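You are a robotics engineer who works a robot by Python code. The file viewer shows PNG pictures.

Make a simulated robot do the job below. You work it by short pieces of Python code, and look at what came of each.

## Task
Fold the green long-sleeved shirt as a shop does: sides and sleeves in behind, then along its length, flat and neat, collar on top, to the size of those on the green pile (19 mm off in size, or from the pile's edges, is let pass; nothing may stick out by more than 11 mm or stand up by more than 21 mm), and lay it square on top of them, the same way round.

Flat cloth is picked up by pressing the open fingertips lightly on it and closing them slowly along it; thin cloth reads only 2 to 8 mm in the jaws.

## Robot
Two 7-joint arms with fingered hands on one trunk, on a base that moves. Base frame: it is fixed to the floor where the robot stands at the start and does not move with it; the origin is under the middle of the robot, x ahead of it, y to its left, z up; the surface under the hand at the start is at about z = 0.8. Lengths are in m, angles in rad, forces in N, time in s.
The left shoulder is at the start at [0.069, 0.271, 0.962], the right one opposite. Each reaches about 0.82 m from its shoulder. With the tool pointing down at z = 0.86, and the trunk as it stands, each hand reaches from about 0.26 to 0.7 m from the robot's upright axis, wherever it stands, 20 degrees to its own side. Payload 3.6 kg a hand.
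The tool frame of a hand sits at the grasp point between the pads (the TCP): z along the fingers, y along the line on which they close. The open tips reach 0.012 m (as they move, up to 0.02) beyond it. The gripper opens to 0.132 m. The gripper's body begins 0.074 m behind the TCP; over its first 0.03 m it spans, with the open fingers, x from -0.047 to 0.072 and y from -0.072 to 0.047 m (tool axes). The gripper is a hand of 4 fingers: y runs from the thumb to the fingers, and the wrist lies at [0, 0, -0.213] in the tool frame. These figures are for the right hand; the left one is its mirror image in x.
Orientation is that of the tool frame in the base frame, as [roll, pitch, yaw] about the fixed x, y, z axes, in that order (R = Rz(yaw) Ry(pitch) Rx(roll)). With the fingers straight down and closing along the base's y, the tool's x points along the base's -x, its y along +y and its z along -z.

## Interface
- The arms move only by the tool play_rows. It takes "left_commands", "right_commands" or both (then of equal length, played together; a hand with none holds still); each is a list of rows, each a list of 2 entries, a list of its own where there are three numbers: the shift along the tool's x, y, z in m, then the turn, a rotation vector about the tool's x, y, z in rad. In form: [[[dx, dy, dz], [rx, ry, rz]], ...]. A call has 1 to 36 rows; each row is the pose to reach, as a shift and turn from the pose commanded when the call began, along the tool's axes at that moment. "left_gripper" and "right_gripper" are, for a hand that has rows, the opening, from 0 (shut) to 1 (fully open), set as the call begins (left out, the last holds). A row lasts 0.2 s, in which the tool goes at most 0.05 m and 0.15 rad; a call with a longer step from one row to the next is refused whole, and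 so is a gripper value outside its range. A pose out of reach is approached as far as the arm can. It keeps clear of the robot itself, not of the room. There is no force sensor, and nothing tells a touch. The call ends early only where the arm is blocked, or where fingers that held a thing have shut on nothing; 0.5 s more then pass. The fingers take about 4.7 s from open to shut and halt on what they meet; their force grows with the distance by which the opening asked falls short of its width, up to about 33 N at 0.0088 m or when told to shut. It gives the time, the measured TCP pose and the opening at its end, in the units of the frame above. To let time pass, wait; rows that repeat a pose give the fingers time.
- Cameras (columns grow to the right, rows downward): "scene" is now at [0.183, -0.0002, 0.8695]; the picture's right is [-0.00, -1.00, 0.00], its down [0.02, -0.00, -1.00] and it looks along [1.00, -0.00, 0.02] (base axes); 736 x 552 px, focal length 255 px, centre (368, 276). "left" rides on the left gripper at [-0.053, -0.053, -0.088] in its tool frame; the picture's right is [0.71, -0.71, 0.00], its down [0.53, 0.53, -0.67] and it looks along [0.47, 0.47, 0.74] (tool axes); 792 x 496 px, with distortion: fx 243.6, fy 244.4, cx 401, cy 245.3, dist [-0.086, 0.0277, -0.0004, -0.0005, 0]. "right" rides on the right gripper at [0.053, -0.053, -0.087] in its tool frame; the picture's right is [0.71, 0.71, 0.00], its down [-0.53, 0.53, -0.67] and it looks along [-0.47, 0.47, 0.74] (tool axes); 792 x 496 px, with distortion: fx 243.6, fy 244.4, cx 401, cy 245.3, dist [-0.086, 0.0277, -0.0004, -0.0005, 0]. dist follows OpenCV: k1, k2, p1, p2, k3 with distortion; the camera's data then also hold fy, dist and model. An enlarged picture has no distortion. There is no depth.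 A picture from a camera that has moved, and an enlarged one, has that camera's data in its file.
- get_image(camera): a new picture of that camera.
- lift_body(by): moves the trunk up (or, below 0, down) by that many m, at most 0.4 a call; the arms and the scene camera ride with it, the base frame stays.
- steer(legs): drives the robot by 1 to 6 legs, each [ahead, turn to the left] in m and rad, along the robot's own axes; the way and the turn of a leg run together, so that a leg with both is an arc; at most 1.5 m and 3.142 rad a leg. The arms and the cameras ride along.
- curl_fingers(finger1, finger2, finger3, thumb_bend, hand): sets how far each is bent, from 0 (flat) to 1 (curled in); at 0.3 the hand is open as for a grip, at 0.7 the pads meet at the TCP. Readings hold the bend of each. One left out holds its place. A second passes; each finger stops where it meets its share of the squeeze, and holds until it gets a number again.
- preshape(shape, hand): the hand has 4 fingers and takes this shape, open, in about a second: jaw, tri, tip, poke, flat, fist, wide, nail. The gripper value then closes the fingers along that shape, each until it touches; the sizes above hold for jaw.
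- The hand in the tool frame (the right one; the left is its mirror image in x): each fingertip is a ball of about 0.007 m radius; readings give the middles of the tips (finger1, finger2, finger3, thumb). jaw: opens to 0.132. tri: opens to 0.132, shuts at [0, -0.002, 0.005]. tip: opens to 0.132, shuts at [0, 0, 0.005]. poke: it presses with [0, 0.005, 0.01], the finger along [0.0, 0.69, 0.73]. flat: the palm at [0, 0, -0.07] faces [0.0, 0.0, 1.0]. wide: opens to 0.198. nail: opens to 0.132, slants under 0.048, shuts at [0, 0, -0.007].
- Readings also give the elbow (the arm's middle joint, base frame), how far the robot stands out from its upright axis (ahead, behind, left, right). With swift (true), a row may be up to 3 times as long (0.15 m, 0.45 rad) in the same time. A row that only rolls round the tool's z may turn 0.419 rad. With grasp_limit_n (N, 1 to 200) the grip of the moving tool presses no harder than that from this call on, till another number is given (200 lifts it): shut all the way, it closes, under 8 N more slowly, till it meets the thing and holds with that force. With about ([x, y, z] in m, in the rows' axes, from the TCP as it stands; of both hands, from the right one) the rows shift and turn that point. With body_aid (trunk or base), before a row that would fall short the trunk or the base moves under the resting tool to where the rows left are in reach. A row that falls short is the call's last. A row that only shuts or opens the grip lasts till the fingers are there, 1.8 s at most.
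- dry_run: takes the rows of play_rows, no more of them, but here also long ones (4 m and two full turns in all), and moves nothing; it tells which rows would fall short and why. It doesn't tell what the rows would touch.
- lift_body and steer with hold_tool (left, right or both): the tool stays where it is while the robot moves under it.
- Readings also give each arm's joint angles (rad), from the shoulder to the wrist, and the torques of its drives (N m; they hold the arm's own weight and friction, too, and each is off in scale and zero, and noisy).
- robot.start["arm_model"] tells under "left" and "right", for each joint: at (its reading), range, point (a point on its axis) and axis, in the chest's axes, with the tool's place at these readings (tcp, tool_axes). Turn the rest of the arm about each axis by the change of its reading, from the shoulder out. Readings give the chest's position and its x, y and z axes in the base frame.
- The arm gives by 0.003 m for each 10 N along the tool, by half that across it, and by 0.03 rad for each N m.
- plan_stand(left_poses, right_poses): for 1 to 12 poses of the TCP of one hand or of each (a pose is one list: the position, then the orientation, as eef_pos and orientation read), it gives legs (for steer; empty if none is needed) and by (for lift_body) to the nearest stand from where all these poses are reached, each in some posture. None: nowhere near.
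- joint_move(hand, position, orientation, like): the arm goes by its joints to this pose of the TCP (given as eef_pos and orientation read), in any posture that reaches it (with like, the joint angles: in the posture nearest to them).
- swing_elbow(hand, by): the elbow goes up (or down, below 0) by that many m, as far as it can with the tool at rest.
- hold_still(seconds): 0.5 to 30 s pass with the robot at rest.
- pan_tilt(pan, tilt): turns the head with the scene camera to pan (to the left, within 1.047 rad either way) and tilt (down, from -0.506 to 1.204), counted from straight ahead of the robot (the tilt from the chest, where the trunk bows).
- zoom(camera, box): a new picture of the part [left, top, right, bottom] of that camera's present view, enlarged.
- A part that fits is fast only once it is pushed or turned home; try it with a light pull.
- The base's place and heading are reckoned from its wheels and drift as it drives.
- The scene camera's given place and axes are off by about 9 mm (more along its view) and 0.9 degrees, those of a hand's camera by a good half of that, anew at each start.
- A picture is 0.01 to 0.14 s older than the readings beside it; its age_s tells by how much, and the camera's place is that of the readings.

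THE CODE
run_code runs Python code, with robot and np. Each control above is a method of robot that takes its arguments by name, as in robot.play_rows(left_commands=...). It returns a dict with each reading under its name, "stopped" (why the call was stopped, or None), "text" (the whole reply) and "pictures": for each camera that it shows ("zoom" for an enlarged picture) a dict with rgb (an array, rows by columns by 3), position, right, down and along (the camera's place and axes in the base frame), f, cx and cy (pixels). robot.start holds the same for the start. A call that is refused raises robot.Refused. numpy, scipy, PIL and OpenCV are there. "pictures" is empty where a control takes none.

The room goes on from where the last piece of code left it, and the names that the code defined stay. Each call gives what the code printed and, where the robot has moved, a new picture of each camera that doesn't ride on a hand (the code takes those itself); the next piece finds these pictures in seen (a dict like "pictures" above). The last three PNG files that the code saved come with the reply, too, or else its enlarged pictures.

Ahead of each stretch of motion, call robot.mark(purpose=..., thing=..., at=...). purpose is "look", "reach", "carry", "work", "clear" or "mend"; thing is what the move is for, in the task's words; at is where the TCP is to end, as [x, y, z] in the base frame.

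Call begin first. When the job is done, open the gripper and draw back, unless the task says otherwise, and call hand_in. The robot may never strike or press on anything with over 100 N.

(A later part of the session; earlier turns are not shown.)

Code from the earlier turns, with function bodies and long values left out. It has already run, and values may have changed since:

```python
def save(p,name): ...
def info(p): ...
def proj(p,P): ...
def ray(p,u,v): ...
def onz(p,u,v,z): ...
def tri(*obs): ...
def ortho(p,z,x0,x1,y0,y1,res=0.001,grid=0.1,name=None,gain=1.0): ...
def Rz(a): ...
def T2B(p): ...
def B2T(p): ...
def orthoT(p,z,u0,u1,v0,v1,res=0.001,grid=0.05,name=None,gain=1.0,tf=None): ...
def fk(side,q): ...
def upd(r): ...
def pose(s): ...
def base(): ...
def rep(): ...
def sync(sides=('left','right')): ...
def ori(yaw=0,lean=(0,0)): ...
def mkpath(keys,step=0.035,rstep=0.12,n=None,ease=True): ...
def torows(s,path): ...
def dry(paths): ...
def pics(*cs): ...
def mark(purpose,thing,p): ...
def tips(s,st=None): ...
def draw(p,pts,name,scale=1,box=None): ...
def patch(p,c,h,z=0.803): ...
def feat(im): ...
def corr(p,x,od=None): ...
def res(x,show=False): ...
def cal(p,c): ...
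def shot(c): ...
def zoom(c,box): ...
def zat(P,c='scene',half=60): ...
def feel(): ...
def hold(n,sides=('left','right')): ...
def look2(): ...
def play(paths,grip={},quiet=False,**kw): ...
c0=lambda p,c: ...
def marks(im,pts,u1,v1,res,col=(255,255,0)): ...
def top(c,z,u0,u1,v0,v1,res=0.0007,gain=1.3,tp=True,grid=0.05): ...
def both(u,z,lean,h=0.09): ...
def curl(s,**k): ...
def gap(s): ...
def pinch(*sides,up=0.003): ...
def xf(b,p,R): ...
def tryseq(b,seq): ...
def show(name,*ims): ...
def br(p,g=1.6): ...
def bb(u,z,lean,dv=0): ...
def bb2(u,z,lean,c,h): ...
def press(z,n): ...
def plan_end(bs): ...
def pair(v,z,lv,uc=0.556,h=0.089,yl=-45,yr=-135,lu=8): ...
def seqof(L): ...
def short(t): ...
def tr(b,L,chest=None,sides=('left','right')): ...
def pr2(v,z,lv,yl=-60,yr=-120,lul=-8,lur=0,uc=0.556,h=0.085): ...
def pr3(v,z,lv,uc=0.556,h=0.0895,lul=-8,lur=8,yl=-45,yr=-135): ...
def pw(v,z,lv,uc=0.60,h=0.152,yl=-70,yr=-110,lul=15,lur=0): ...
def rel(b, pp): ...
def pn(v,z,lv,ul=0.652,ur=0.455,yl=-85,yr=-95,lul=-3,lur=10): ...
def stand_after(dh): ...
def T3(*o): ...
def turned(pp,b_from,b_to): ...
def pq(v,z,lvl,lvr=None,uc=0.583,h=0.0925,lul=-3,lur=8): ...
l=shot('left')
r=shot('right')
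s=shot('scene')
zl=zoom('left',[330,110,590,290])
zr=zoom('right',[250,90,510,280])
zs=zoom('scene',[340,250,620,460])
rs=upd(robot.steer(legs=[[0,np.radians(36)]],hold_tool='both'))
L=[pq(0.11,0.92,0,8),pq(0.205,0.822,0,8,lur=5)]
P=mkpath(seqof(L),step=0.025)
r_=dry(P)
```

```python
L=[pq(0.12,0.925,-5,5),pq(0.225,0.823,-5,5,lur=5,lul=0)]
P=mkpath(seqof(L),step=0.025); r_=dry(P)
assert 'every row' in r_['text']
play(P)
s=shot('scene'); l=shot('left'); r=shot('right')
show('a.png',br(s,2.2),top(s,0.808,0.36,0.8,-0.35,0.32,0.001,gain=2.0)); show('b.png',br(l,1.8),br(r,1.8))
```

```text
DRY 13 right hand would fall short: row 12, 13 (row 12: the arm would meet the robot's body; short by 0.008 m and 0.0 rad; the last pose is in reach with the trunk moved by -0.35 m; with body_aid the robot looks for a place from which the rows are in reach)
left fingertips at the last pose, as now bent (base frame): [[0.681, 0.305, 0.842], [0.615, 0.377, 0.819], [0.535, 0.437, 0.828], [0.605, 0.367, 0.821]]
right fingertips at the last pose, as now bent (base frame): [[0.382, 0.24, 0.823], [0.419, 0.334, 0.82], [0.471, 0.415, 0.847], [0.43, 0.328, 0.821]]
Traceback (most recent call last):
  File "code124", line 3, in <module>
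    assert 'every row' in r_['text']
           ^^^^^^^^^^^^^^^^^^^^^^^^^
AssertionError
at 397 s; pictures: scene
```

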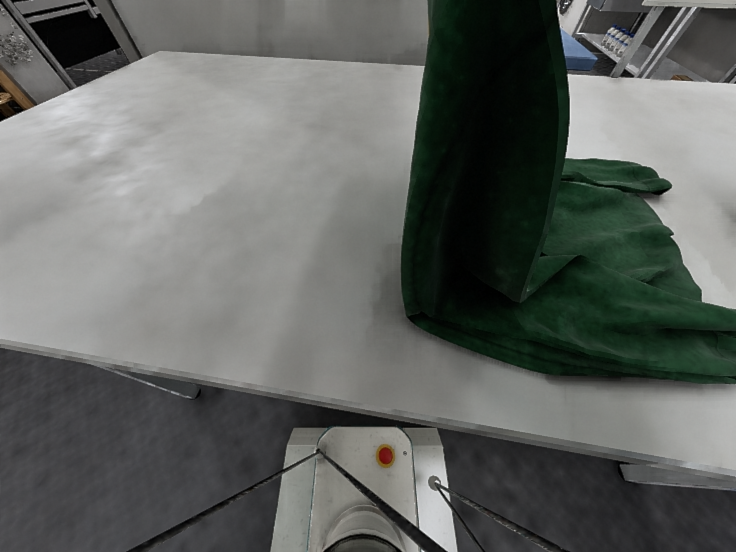

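```python
L=[pq(0.118,0.925,-5,6),pq(0.218,0.823,-5,8,lur=5,lul=0)]
P=mkpath(seqof(L),step=0.025); r_=dry(P)
assert 'every row' in r_['text']
play(P)
s=shot('scene'); l=shot('left'); r=shot('right')
show('a.png',br(s,2.2),top(s,0.808,0.36,0.8,-0.35,0.32,0.001,gain=2.0)); show('b.png',br(l,1.8),br(r,1.8))
```

```text
DRY 13 every row is in reach
left fingertips at the last pose, as now bent (base frame): [[0.683, 0.298, 0.842], [0.616, 0.371, 0.819], [0.537, 0.43, 0.828], [0.607, 0.36, 0.821]]
right fingertips at the last pose, as now bent (base frame): [[0.384, 0.233, 0.819], [0.42, 0.327, 0.82], [0.473, 0.407, 0.851], [0.431, 0.321, 0.821]]
t 401.1 stopped None base [ 0.1983 -0.0049  0.2124] chest z 1.1458
  left [0.6755 0.218  0.8225] z [-0.   -0.09 -1.  ] y [ 0.82  0.57 -0.05] w 0.0845 q [1.319, 0.602, -1.389, 1.349, -1.63, 1.288, -1.742]
  right [0.4898 0.2176 0.8229] z [ 0.09  0.14 -0.99] y [-0.76  0.64  0.02] w 0.0845 q [1.489, -0.079, -1.48, 1.36, 1.257, -1.286, -0.466]
at 401 s; pictures: scene, a.png, b.png
```

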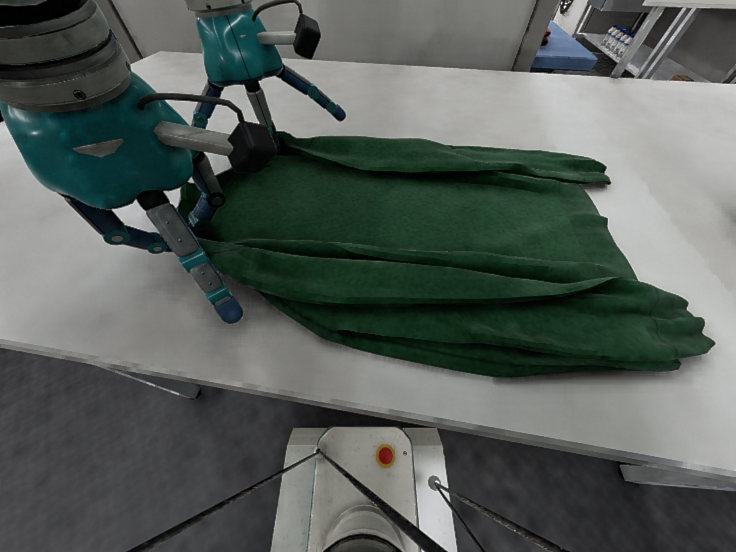

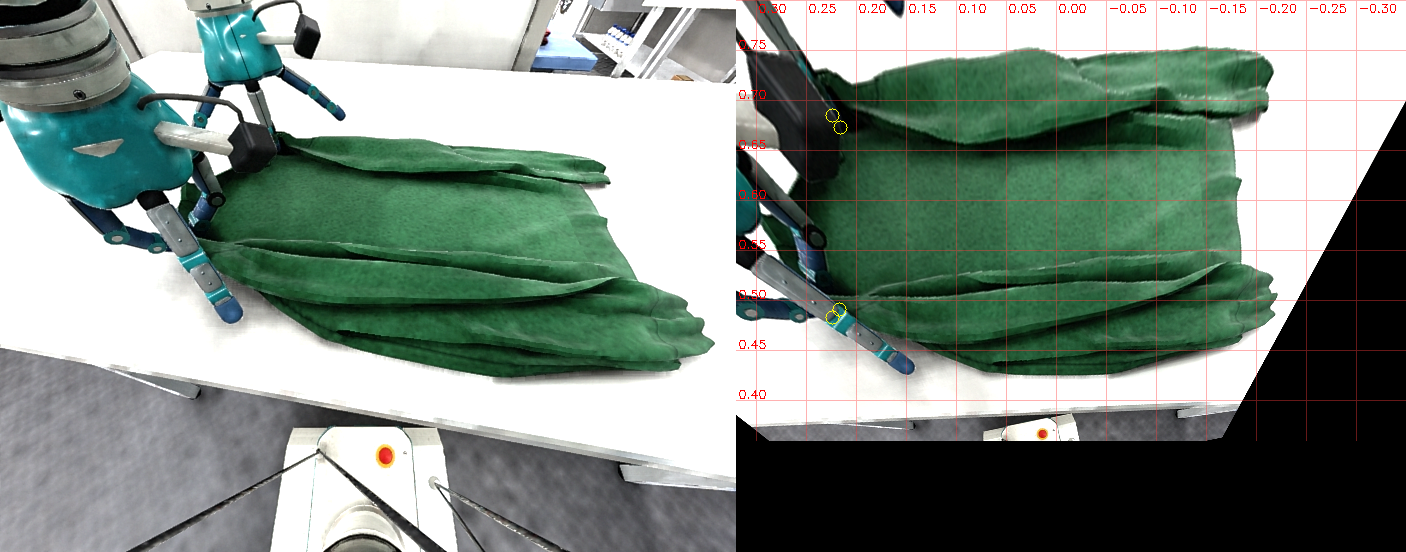

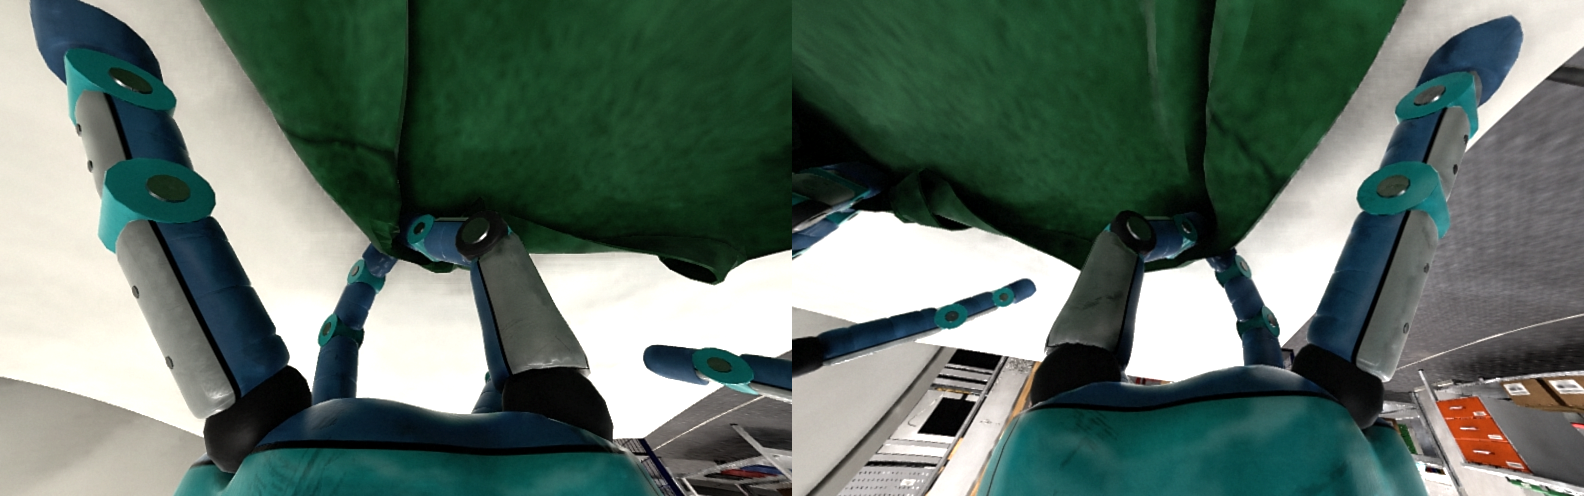

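```python
mark('reach','far cuff of the green shirt',(0.66,-0.16,0.98))
curl('left',finger2=0.6,thumb_bend=0.6); curl('right',finger2=0.6,thumb_bend=0.6)
K={'left':[((0.676,0.225,0.88),ori(-55,(0,-5))),((0.70,0.235,0.95),ori(-50,(0,-5))),((0.72,0.24,0.99),ori(-45,(0,-5)))],
   'right':[((0.49,0.215,0.885),ori(50,(5,8))),((0.56,0.08,0.98),ori(20,(5,8))),((0.66,-0.06,0.99),ori(-10,(5,5)))]}
P=mkpath(K,step=0.04,rstep=0.13); r_=dry(P)
assert 'every row' in r_['text']
play(P,quiet=True)
upd(robot.steer(legs=[[-0.05,np.radians(-14)]])); sync(); rep()
s=shot('scene'); l=shot('left'); r=shot('right')
show('a.png',br(s,2.2),top(s,0.808,0.36,0.8,-0.4,0.32,0.001,gain=2.0)); show('b.png',br(l,1.8),br(r,1.8))
```

```text
curl left [[22.9, 5.7], [-23.0, 5.0]] [0.0, 0.6, 0.0, 0.6] 
 curl right [[22.9, 5.3], [-23.7, 5.0]] [0.0, 0.6, 0.0, 0.6] 
DRY 12 every row is in reach
left fingertips at the last pose, as now bent (base frame): [[0.732, 0.344, 1.008], [0.66, 0.414, 0.984], [0.565, 0.448, 0.996], [0.636, 0.375, 0.986]]
right fingertips at the last pose, as now bent (base frame): [[0.557, 0.083, 0.995], [0.656, 0.112, 0.987], [0.754, 0.092, 1.009], [0.658, 0.067, 0.983]]
t 407.6 stopped None base [ 0.1474  0.0025 -0.0426] chest z 1.1411
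  left [0.715  0.1123 0.9896] z [-0.02 -0.08 -1.  ] y [ 0.86  0.51 -0.06] w 0.0874 q [1.585, 0.646, -1.264, 1.173, -1.433, 1.569, -1.716]
  right [ 0.5829 -0.1638  0.9899] z [ 0.1   0.07 -0.99] y [0.4  0.91 0.1 ] w 0.0874 q [1.431, 0.897, -1.105, 1.927, 1.562, -1.583, 0.127]
at 408 s; pictures: scene, a.png, b.png
```

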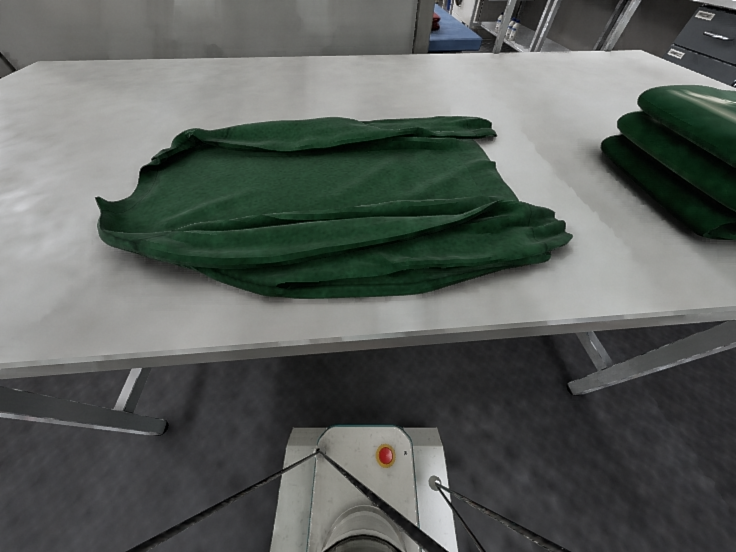

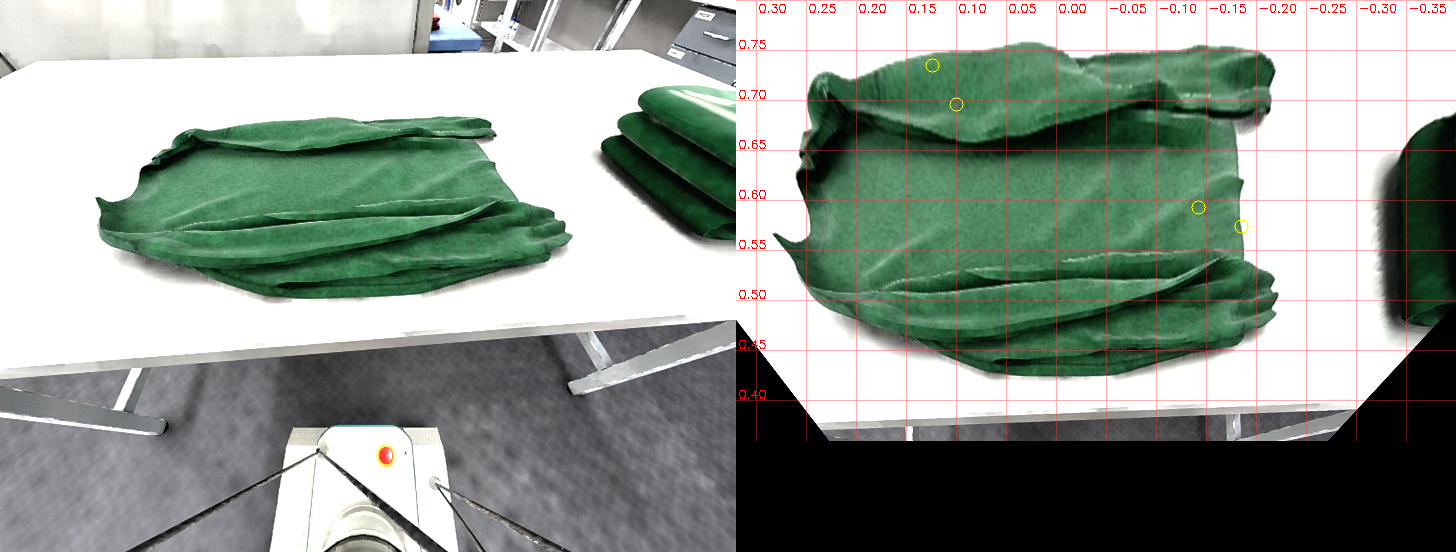

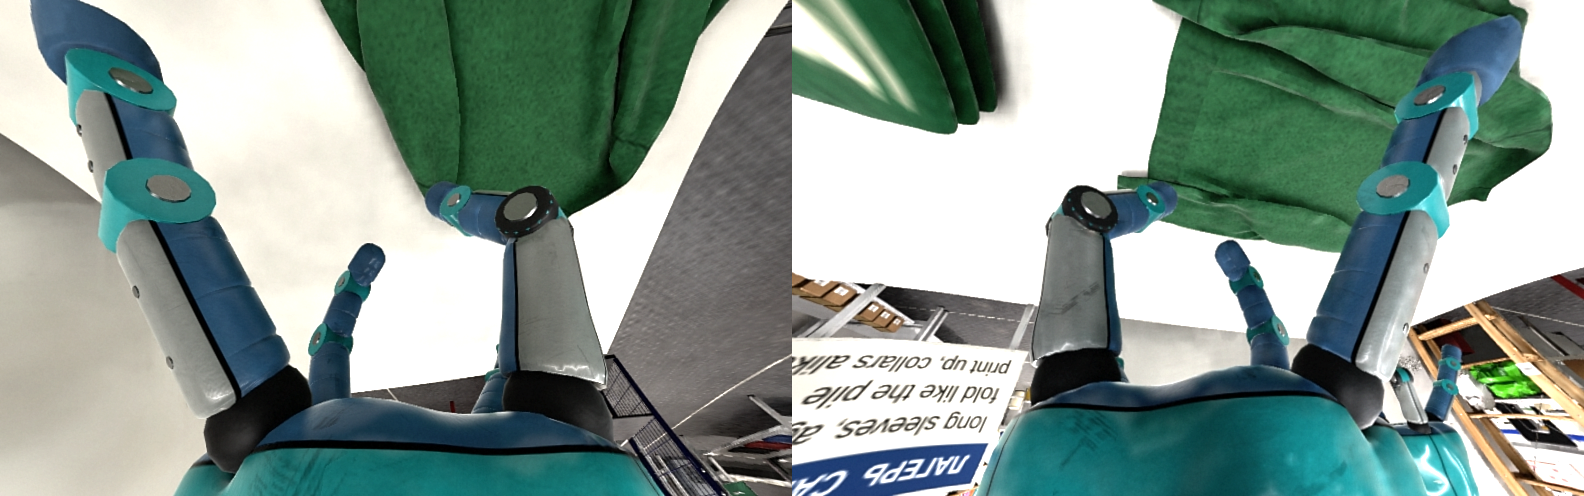

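```python
z1=zoom('scene',[85,160,345,320]); z2=zoom('scene',[325,160,585,320]); z3=zoom('scene',[330,90,520,200]); z4=zoom('scene',[125,90,345,200])
show('a.png',br(z1,2.4),br(z2,2.4)); show('b.png',br(z4,2.4),br(z3,2.4))
show('c.png',top(r,0.81,0.42,0.78,-0.26,0.2,0.0006,gain=1.9),top(l,0.81,0.42,0.78,-0.05,0.3,0.0006,gain=1.9))
```

```text
at 408 s; pictures: a.png, b.png, c.png
```

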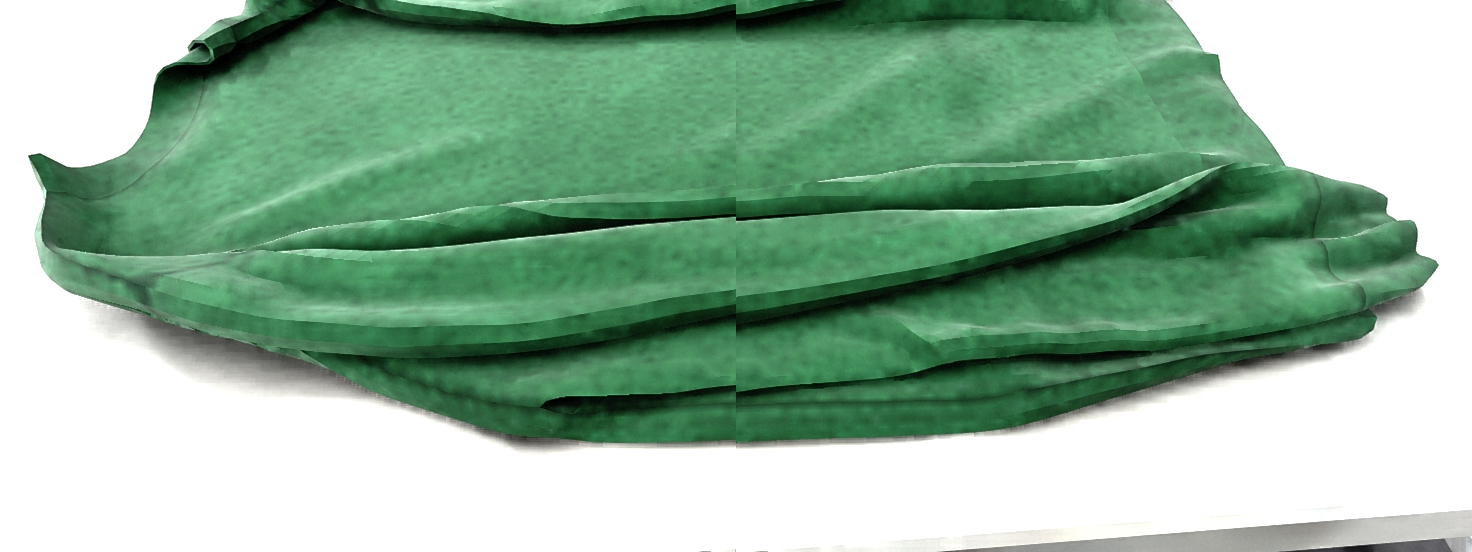

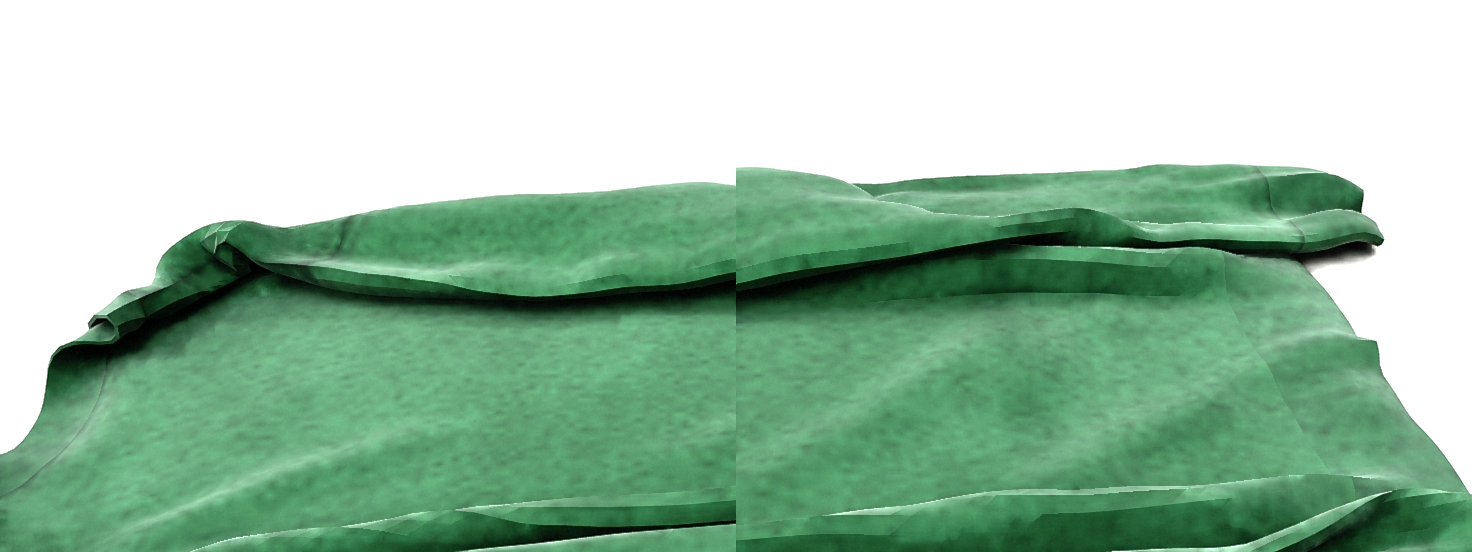

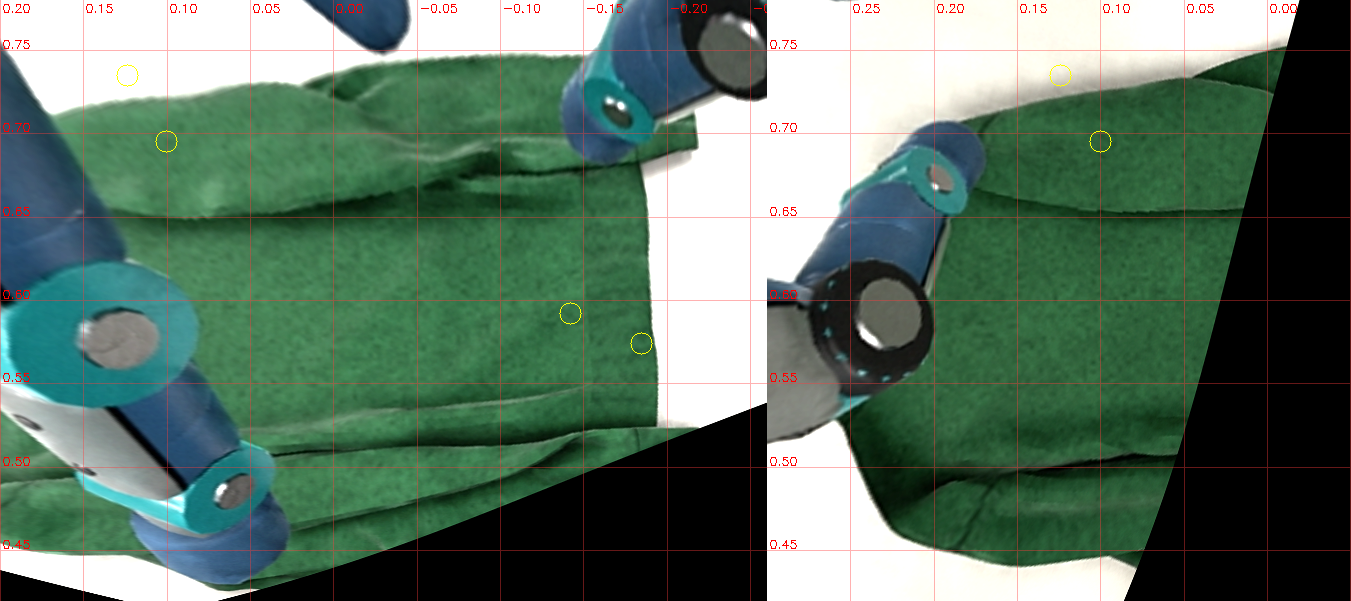

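```python
mark('reach','near cuff of the green shirt',(0.497,-0.221,0.811))
K={'right':[((0.50,-0.215,0.875),ori(0))],'left':[((0.56,0.16,0.97),ori(-75,(-5,-5)))]}
P=mkpath(K,step=0.04,rstep=0.13); r_=dry(P)
assert 'every row' in r_['text']
play(P)
s=shot('scene'); l=shot('left'); r=shot('right')
zs=zoom('scene',[470,175,600,272]); zr=zoom('right',[330,0,640,220])
show('a.png',br(zs,2.4),br(zr,2.0))
show('c.png',top(r,0.808,0.42,0.58,-0.27,-0.08,0.0003,gain=1.9,grid=0.02),top(zs,0.808,0.42,0.58,-0.27,-0.08,0.0003,gain=2.2,grid=0.02))
```

```text
DRY 6 every row is in reach
left fingertips at the last pose, as now bent (base frame): [[0.557, 0.195, 0.988], [0.53, 0.291, 0.963], [0.464, 0.369, 0.976], [0.489, 0.27, 0.967]]
right fingertips at the last pose, as now bent (base frame): [[0.439, -0.12, 0.887], [0.53, -0.076, 0.87], [0.632, -0.076, 0.887], [0.541, -0.121, 0.87]]
t 409.2 stopped None base [ 0.1475  0.0025 -0.0426] chest z 1.1411
  left [0.5594 0.1593 0.9698] z [-0.08 -0.09 -0.99] y [ 0.96  0.26 -0.1 ] w 0.0874 q [1.429, 1.011, -1.201, 1.967, -1.393, 1.511, -1.585]
  right [ 0.4994 -0.2155  0.8747] z [ 0.  0. -1.] y [0. 1. 0.] w 0.0874 q [1.185, 1.016, -1.241, 2.189, 1.388, -1.487, -0.201]
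at 409 s; pictures: scene, a.png, c.png
```

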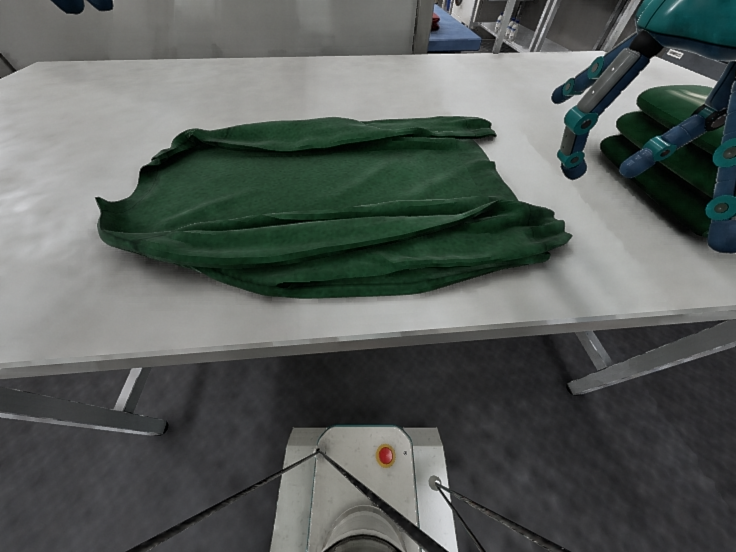

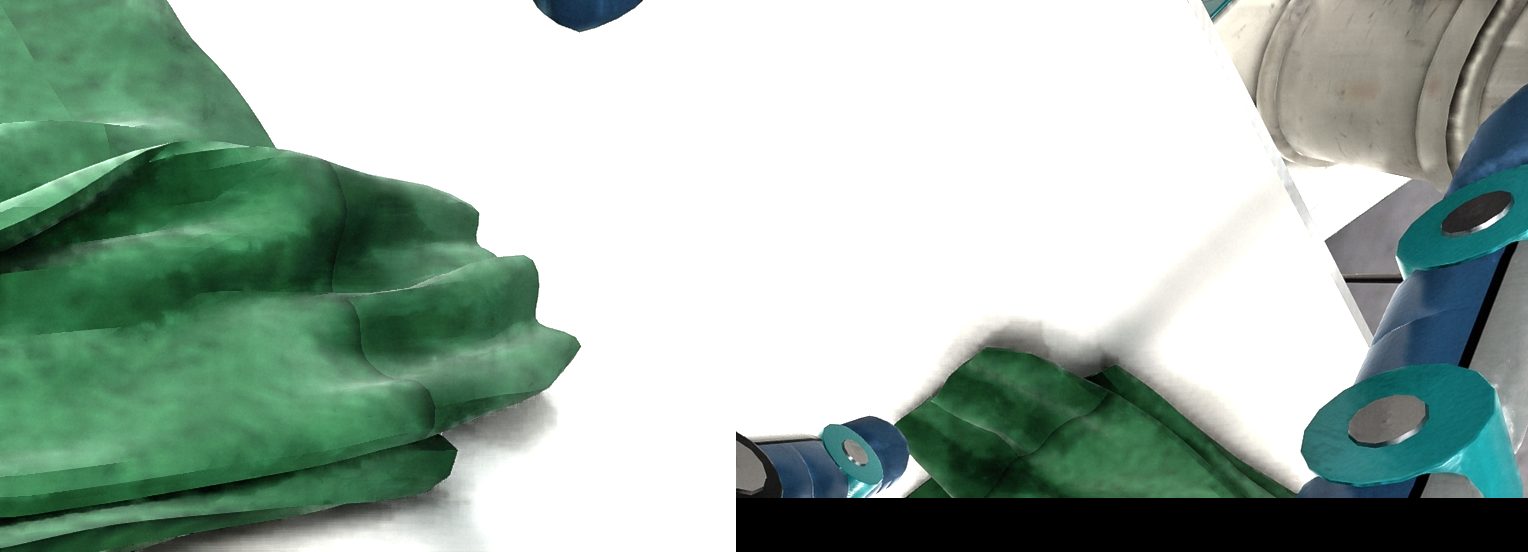

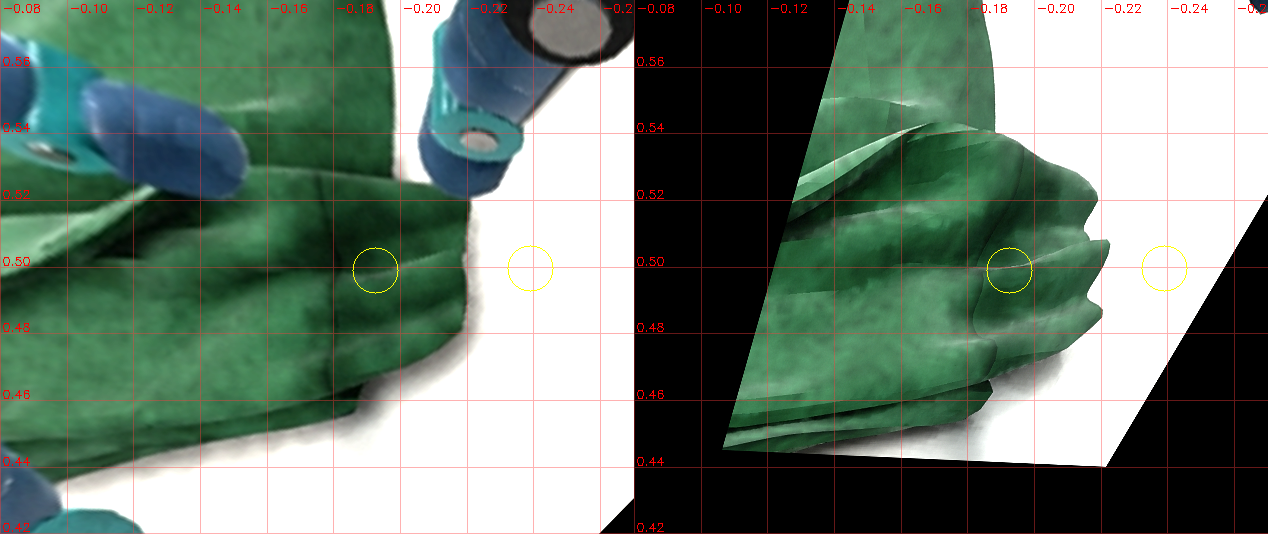

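```python
curl('right',finger2=0.622,thumb_bend=0.622)
play(mkpath({'right':[((0.499,-0.2195,0.812),ori(0))]},n=4),quiet=True); feel()
pinch('right')
mark('work','near cuff of the green shirt',(0.487,-0.075,0.828))
play(mkpath({'right':[((0.498,-0.205,0.85),ori(0)),((0.492,-0.16,0.878),ori(0))]},step=0.02)); print(gap('right'))
s=shot('scene'); r=shot('right')
zs=zoom('scene',[420,100,640,290])
show('a.png',br(zs,2.4),br(r,2.0))
```

```text
curl right [[20.7, 4.9], [-19.5, 4.4]] [0.0, 0.62, 0.0, 0.62] 
  left cmd [0.56 0.16 0.97] err [-0.3 -0.5 -0.3] tips [[22.9, 5.7], [-23.0, 5.0]] w 0.0874 tq [12.24, 4.42, 6.11, -0.46]
  right cmd [ 0.499  -0.2195  0.812 ] err [-0.   0.6  0.9] tips [[19.1, 5.1], [-19.5, 4.4]] w 0.0868 tq [13.06, 4.8, 3.38, 0.29]
 curl right [[9.7, 3.3], [-2.9, 1.6]] [0.0, 0.69, 0.0, 0.69] 
gaps [np.float64(0.0127)]
t 414.3 stopped None base [ 0.1474  0.0025 -0.0426] chest z 1.1414
  left [0.5598 0.1597 0.9695] z [-0.09 -0.09 -0.99] y [ 0.96  0.26 -0.11] w 0.0874 q [1.429, 1.009, -1.201, 1.962, -1.391, 1.513, -1.587]
  right [ 0.4923 -0.1602  0.8785] z [ 0.  0. -1.] y [0. 1. 0.] w 0.0845 q [1.244, 0.841, -1.26, 2.159, 1.381, -1.536, -0.054]
0.013174976280813563
at 414 s; pictures: scene, a.png
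```

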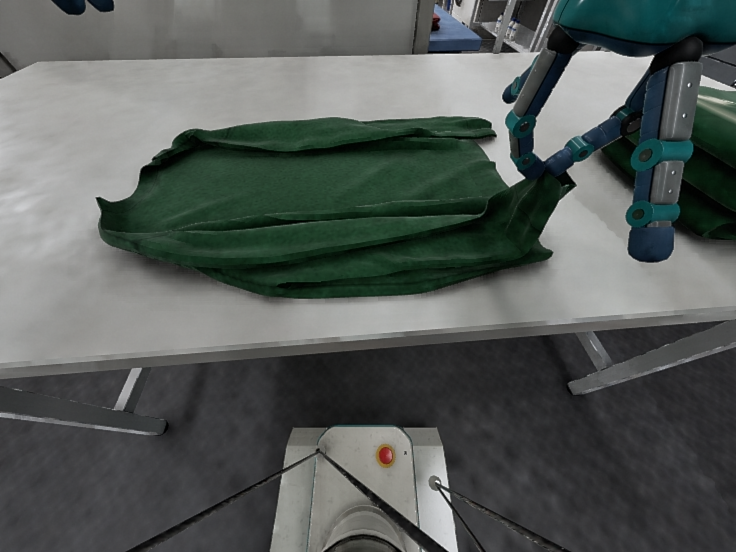

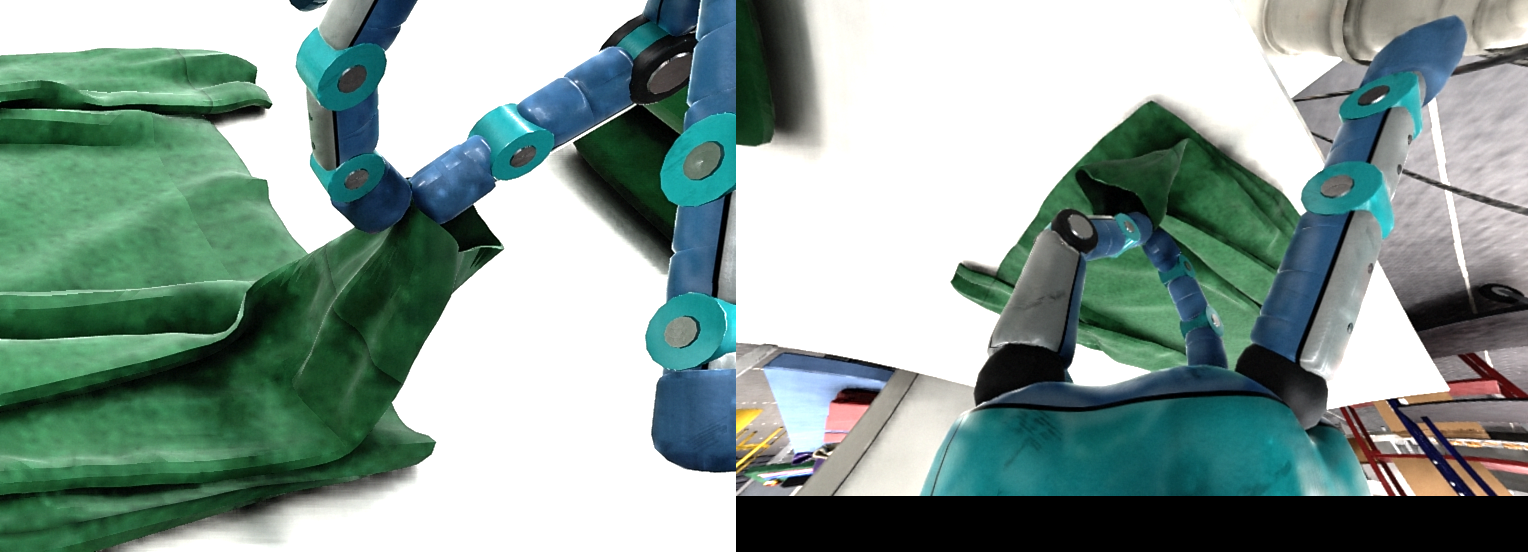

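```python
play(mkpath({'right':[((0.486,-0.11,0.865),ori(0,(0,-5))),((0.481,-0.072,0.826),ori(0,(0,-8)))]},step=0.02),quiet=True); feel()
zs0=zoom('scene',[380,130,600,300])
curl('right',finger2=0.6,thumb_bend=0.66)
mark('reach','near side of the green shirt',(0.47,-0.125,0.9))
play(mkpath({'right':[((0.481,-0.068,0.865),ori(-5,(0,-5))),((0.475,-0.11,0.91),ori(-40,(0,0)))]},step=0.03,rstep=0.14))
s=shot('scene'); r=shot('right')
zs=zoom('scene',[380,130,600,300])
show('a.png',br(zs0,2.4),br(zs,2.4)); show('b.png',br(r,2.0))
```

```text
left cmd [0.56 0.16 0.97] err [-0.1 -0.3 -0.5] tips [[22.9, 5.7], [-23.0, 5.0]] w 0.0874 tq [12.26, 4.5, 6.17, -0.36]
  right cmd [ 0.481 -0.072  0.826] err [ 0.2  0.  -0.4] tips [[9.7, 3.3], [-3.4, 1.9]] w 0.0845 tq [16.43, 2.03, 4.58, 0.68]
 curl right [[23.3, 4.7], [-13.2, 5.6]] [0.0, 0.6, 0.0, 0.66] 
t 419.1 stopped None base [ 0.1474  0.0025 -0.0426] chest z 1.1414
  left [0.5598 0.1599 0.9698] z [-0.09 -0.09 -0.99] y [ 0.96  0.26 -0.11] w 0.0874 q [1.429, 1.009, -1.201, 1.962, -1.391, 1.513, -1.587]
  right [ 0.4749 -0.1097  0.9097] z [-0.  0. -1.] y [0.64 0.77 0.  ] w 0.0858 q [1.267, 0.668, -1.155, 2.15, 1.419, -1.679, 0.778]
at 419 s; pictures: scene, a.png, b.png
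```

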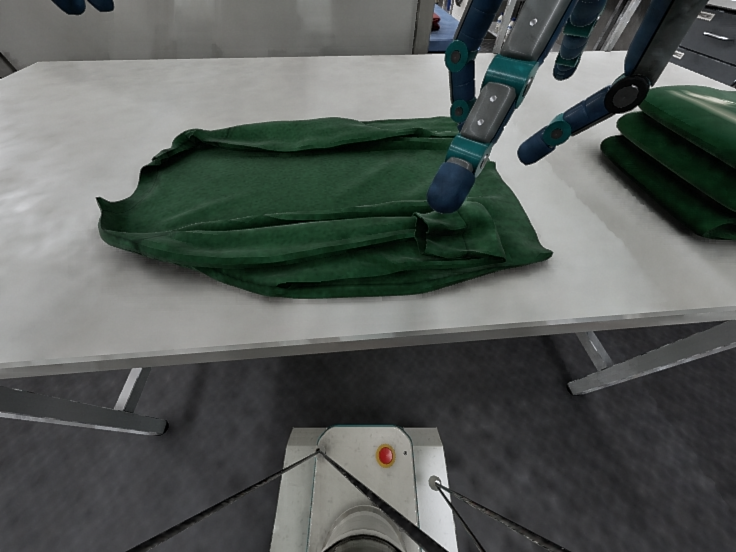

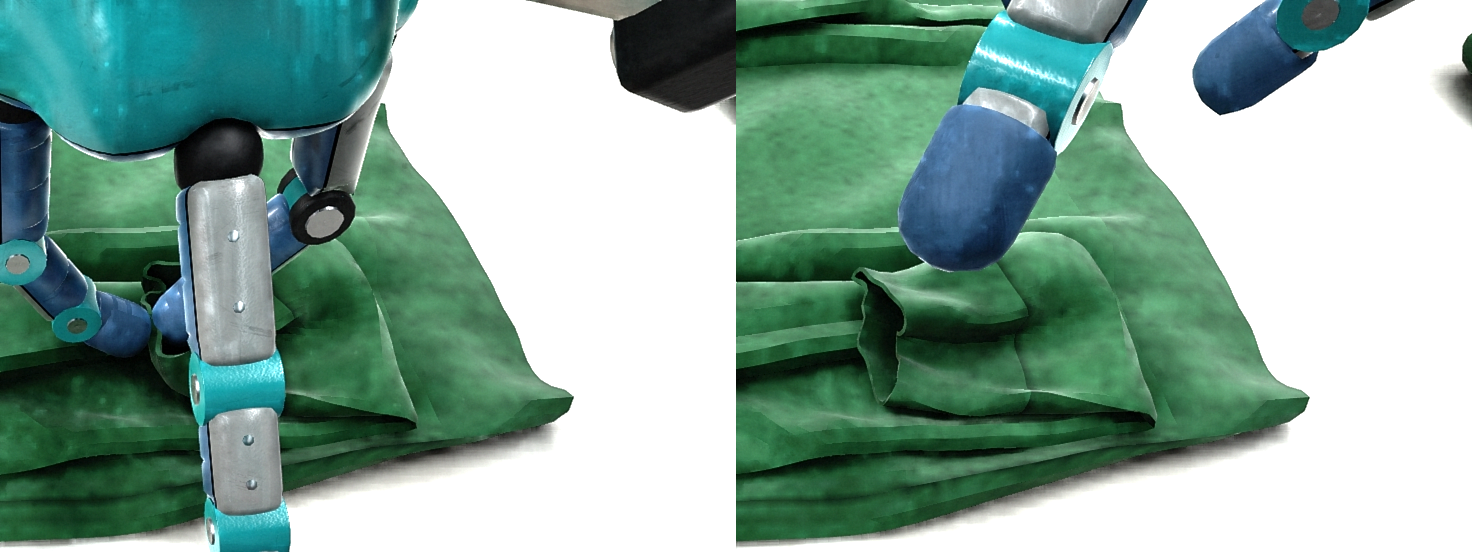

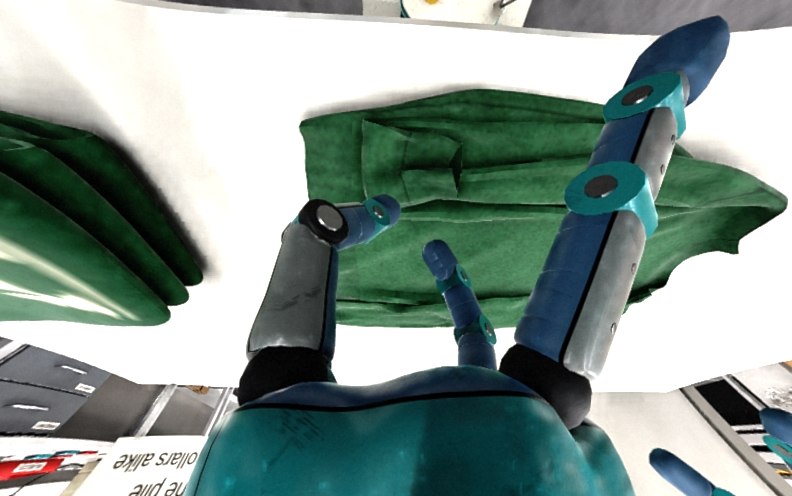

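```python
hl=([0.455,0.09,0.875],ori(-75,(3,0))); hr=([0.456,-0.122,0.875],ori(-78,(5,0)))
seq=[(hl,hr),(([0.455,0.09,0.813],ori(-75,(5,0))),([0.456,-0.122,0.813],ori(-78,(6,0)))),
     (([0.405,0.09,0.835],ori(-75,(-8,0))),([0.41,-0.122,0.835],ori(-78,(-8,0)))),
     (([0.46,0.09,0.89],ori(-75,(-10,0))),([0.465,-0.122,0.88],ori(-78,(-10,0)))),
     (([0.55,0.09,0.83],ori(-75,(-12,0))),([0.535,-0.122,0.83],ori(-78,(-12,0))))]
b=base(); print(tr([b[0],b[1],np.degrees(b[2])],seq))
P=mkpath(seqof([(hl,hr)]),step=0.035,rstep=0.13); r_=dry(P)
assert 'every row' in r_['text']
play(P)
curl('left',finger2=0.58,thumb_bend=0.58); curl('right',finger2=0.58,thumb_bend=0.58)
s=shot('scene'); l=shot('left'); r=shot('right')
show('c.png',top(l,0.808,0.38,0.58,-0.05,0.25,0.0004,gain=1.9,grid=0.02),top(r,0.808,0.38,0.58,-0.22,0.08,0.0004,gain=1.9,grid=0.02))
show('b.png',br(l,1.8),br(r,1.8))
```

```text
OK
DRY 7 every row is in reach
left fingertips at the last pose, as now bent (base frame): [[0.469, 0.102, 0.888], [0.444, 0.2, 0.871], [0.377, 0.276, 0.886], [0.403, 0.179, 0.869]]
right fingertips at the last pose, as now bent (base frame): [[0.429, 0.072, 0.885], [0.493, -0.008, 0.872], [0.513, -0.107, 0.889], [0.461, -0.023, 0.868]]
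t 421.0 stopped None base [ 0.1474  0.0025 -0.0426] chest z 1.1406
  left [0.4547 0.0903 0.8748] z [ 0.05 -0.   -1.  ] y [0.96 0.26 0.05] w 0.0874 q [1.388, 0.703, -1.422, 2.271, -1.815, 1.47, -0.981]
  right [ 0.4559 -0.1221  0.8755] z [ 0.09 -0.   -1.  ] y [0.97 0.21 0.09] w 0.0858 q [1.159, 0.679, -1.203, 2.278, 1.215, -1.696, 1.515]
 curl left [[27.2, 4.8], [-28.4, 5.3]] [0.0, 0.57, 0.0, 0.57] 
 curl right [[28.2, 5.4], [-28.0, 5.3]] [0.0, 0.57, 0.0, 0.58]
at 423 s; pictures: scene, c.png, b.png
```

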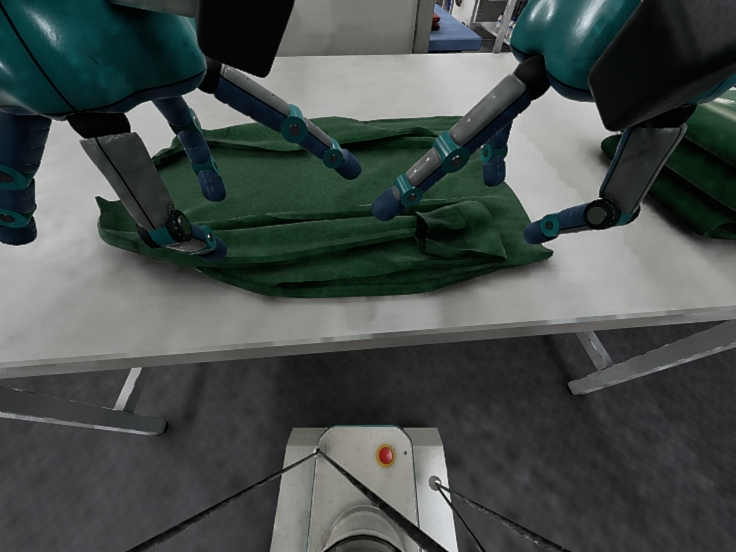

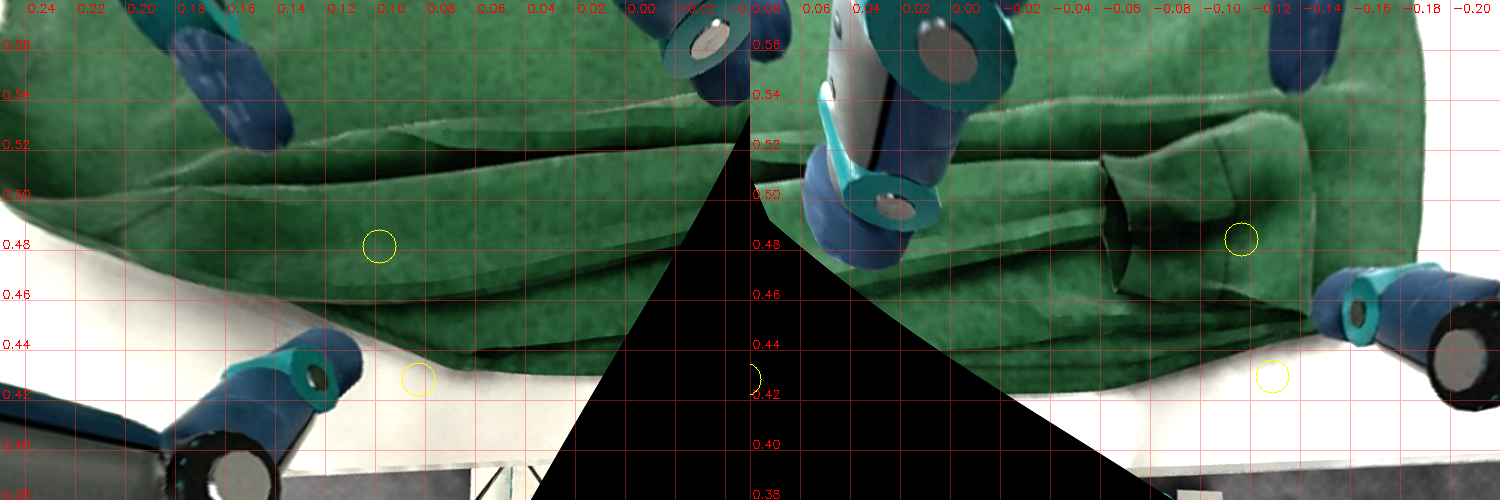

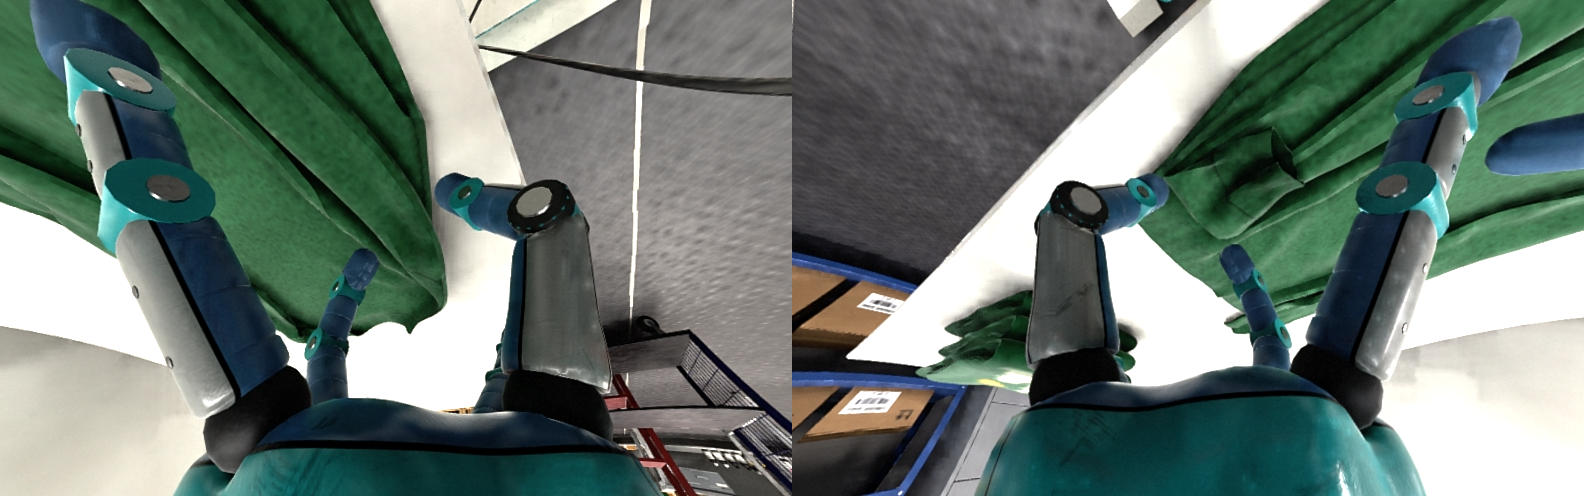

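```python
a=([0.447,0.079,0.814],ori(-75,(5,0))); b_=([0.455,-0.122,0.813],ori(-78,(6,0)))
mark('reach','near side of the green shirt',b_[0])
play(mkpath(seqof([(a,b_)]),n=4),quiet=True); feel()
pinch('left','right')
mark('work','near side of the green shirt',(0.535,-0.122,0.83))
L=[(([0.437,0.079,0.827],ori(-75,(0,0))),([0.446,-0.122,0.826],ori(-78,(0,0)))),(([0.403,0.079,0.838],ori(-75,(-8,0))),([0.412,-0.122,0.838],ori(-78,(-8,0))))]
P=mkpath(seqof(L),step=0.012,rstep=0.06); r_=dry(P)
assert 'every row' in r_['text']
play(P); print(gap('left'),gap('right'))
s=shot('scene'); l=shot('left'); r=shot('right')
show('a.png',br(s,2.2),top(s,0.806,0.36,0.8,-0.4,0.32,0.001,gain=2.0)); show('b.png',br(l,1.8),br(r,1.8))
```

```text
left cmd [0.447 0.079 0.814] err [-0.7 -0.   1.5] tips [[29.1, 5.2], [-28.4, 5.3]] w 0.0888 tq [9.95, 1.87, 3.77, 1.33]
  right cmd [ 0.455 -0.122  0.813] err [-0.3 -0.   1.3] tips [[28.2, 5.4], [-27.0, 4.8]] w 0.0888 tq [12.7, 2.85, 3.06, 0.51]
 curl left [[8.5, 1.5], [-6.3, 4.3]] [0.0, 0.71, 0.0, 0.69] 
 curl right [[-3.1, -5.0], [-15.1, 7.3]] [0.0, 0.78, 0.0, 0.66] 
gaps [np.float64(0.0151), np.float64(0.0172)]
DRY 7 every row is in reach
left fingertips at the last pose, as now bent (base frame): [[0.423, 0.08, 0.846], [0.382, 0.171, 0.835], [0.331, 0.254, 0.853], [0.369, 0.164, 0.835]]
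right fingertips at the last pose, as now bent (base frame): [[0.389, 0.063, 0.852], [0.427, -0.028, 0.843], [0.472, -0.117, 0.847], [0.415, -0.034, 0.833]]
t 428.2 stopped None base [ 0.1474  0.0025 -0.0426] chest z 1.1406
  left [0.4029 0.079  0.8385] z [-0.14  0.   -0.99] y [ 0.96  0.26 -0.13] w 0.0851 q [1.288, 0.621, -1.459, 2.234, -1.763, 1.429, -0.97]
  right [ 0.4119 -0.1225  0.8381] z [-0.14 -0.   -0.99] y [ 0.97  0.21 -0.14] w 0.0865 q [1.059, 0.653, -1.234, 2.222, 1.318, -1.658, 1.468]
0.01506784656146989 0.016811008298136077
at 428 s; pictures: scene, a.png, b.png
```

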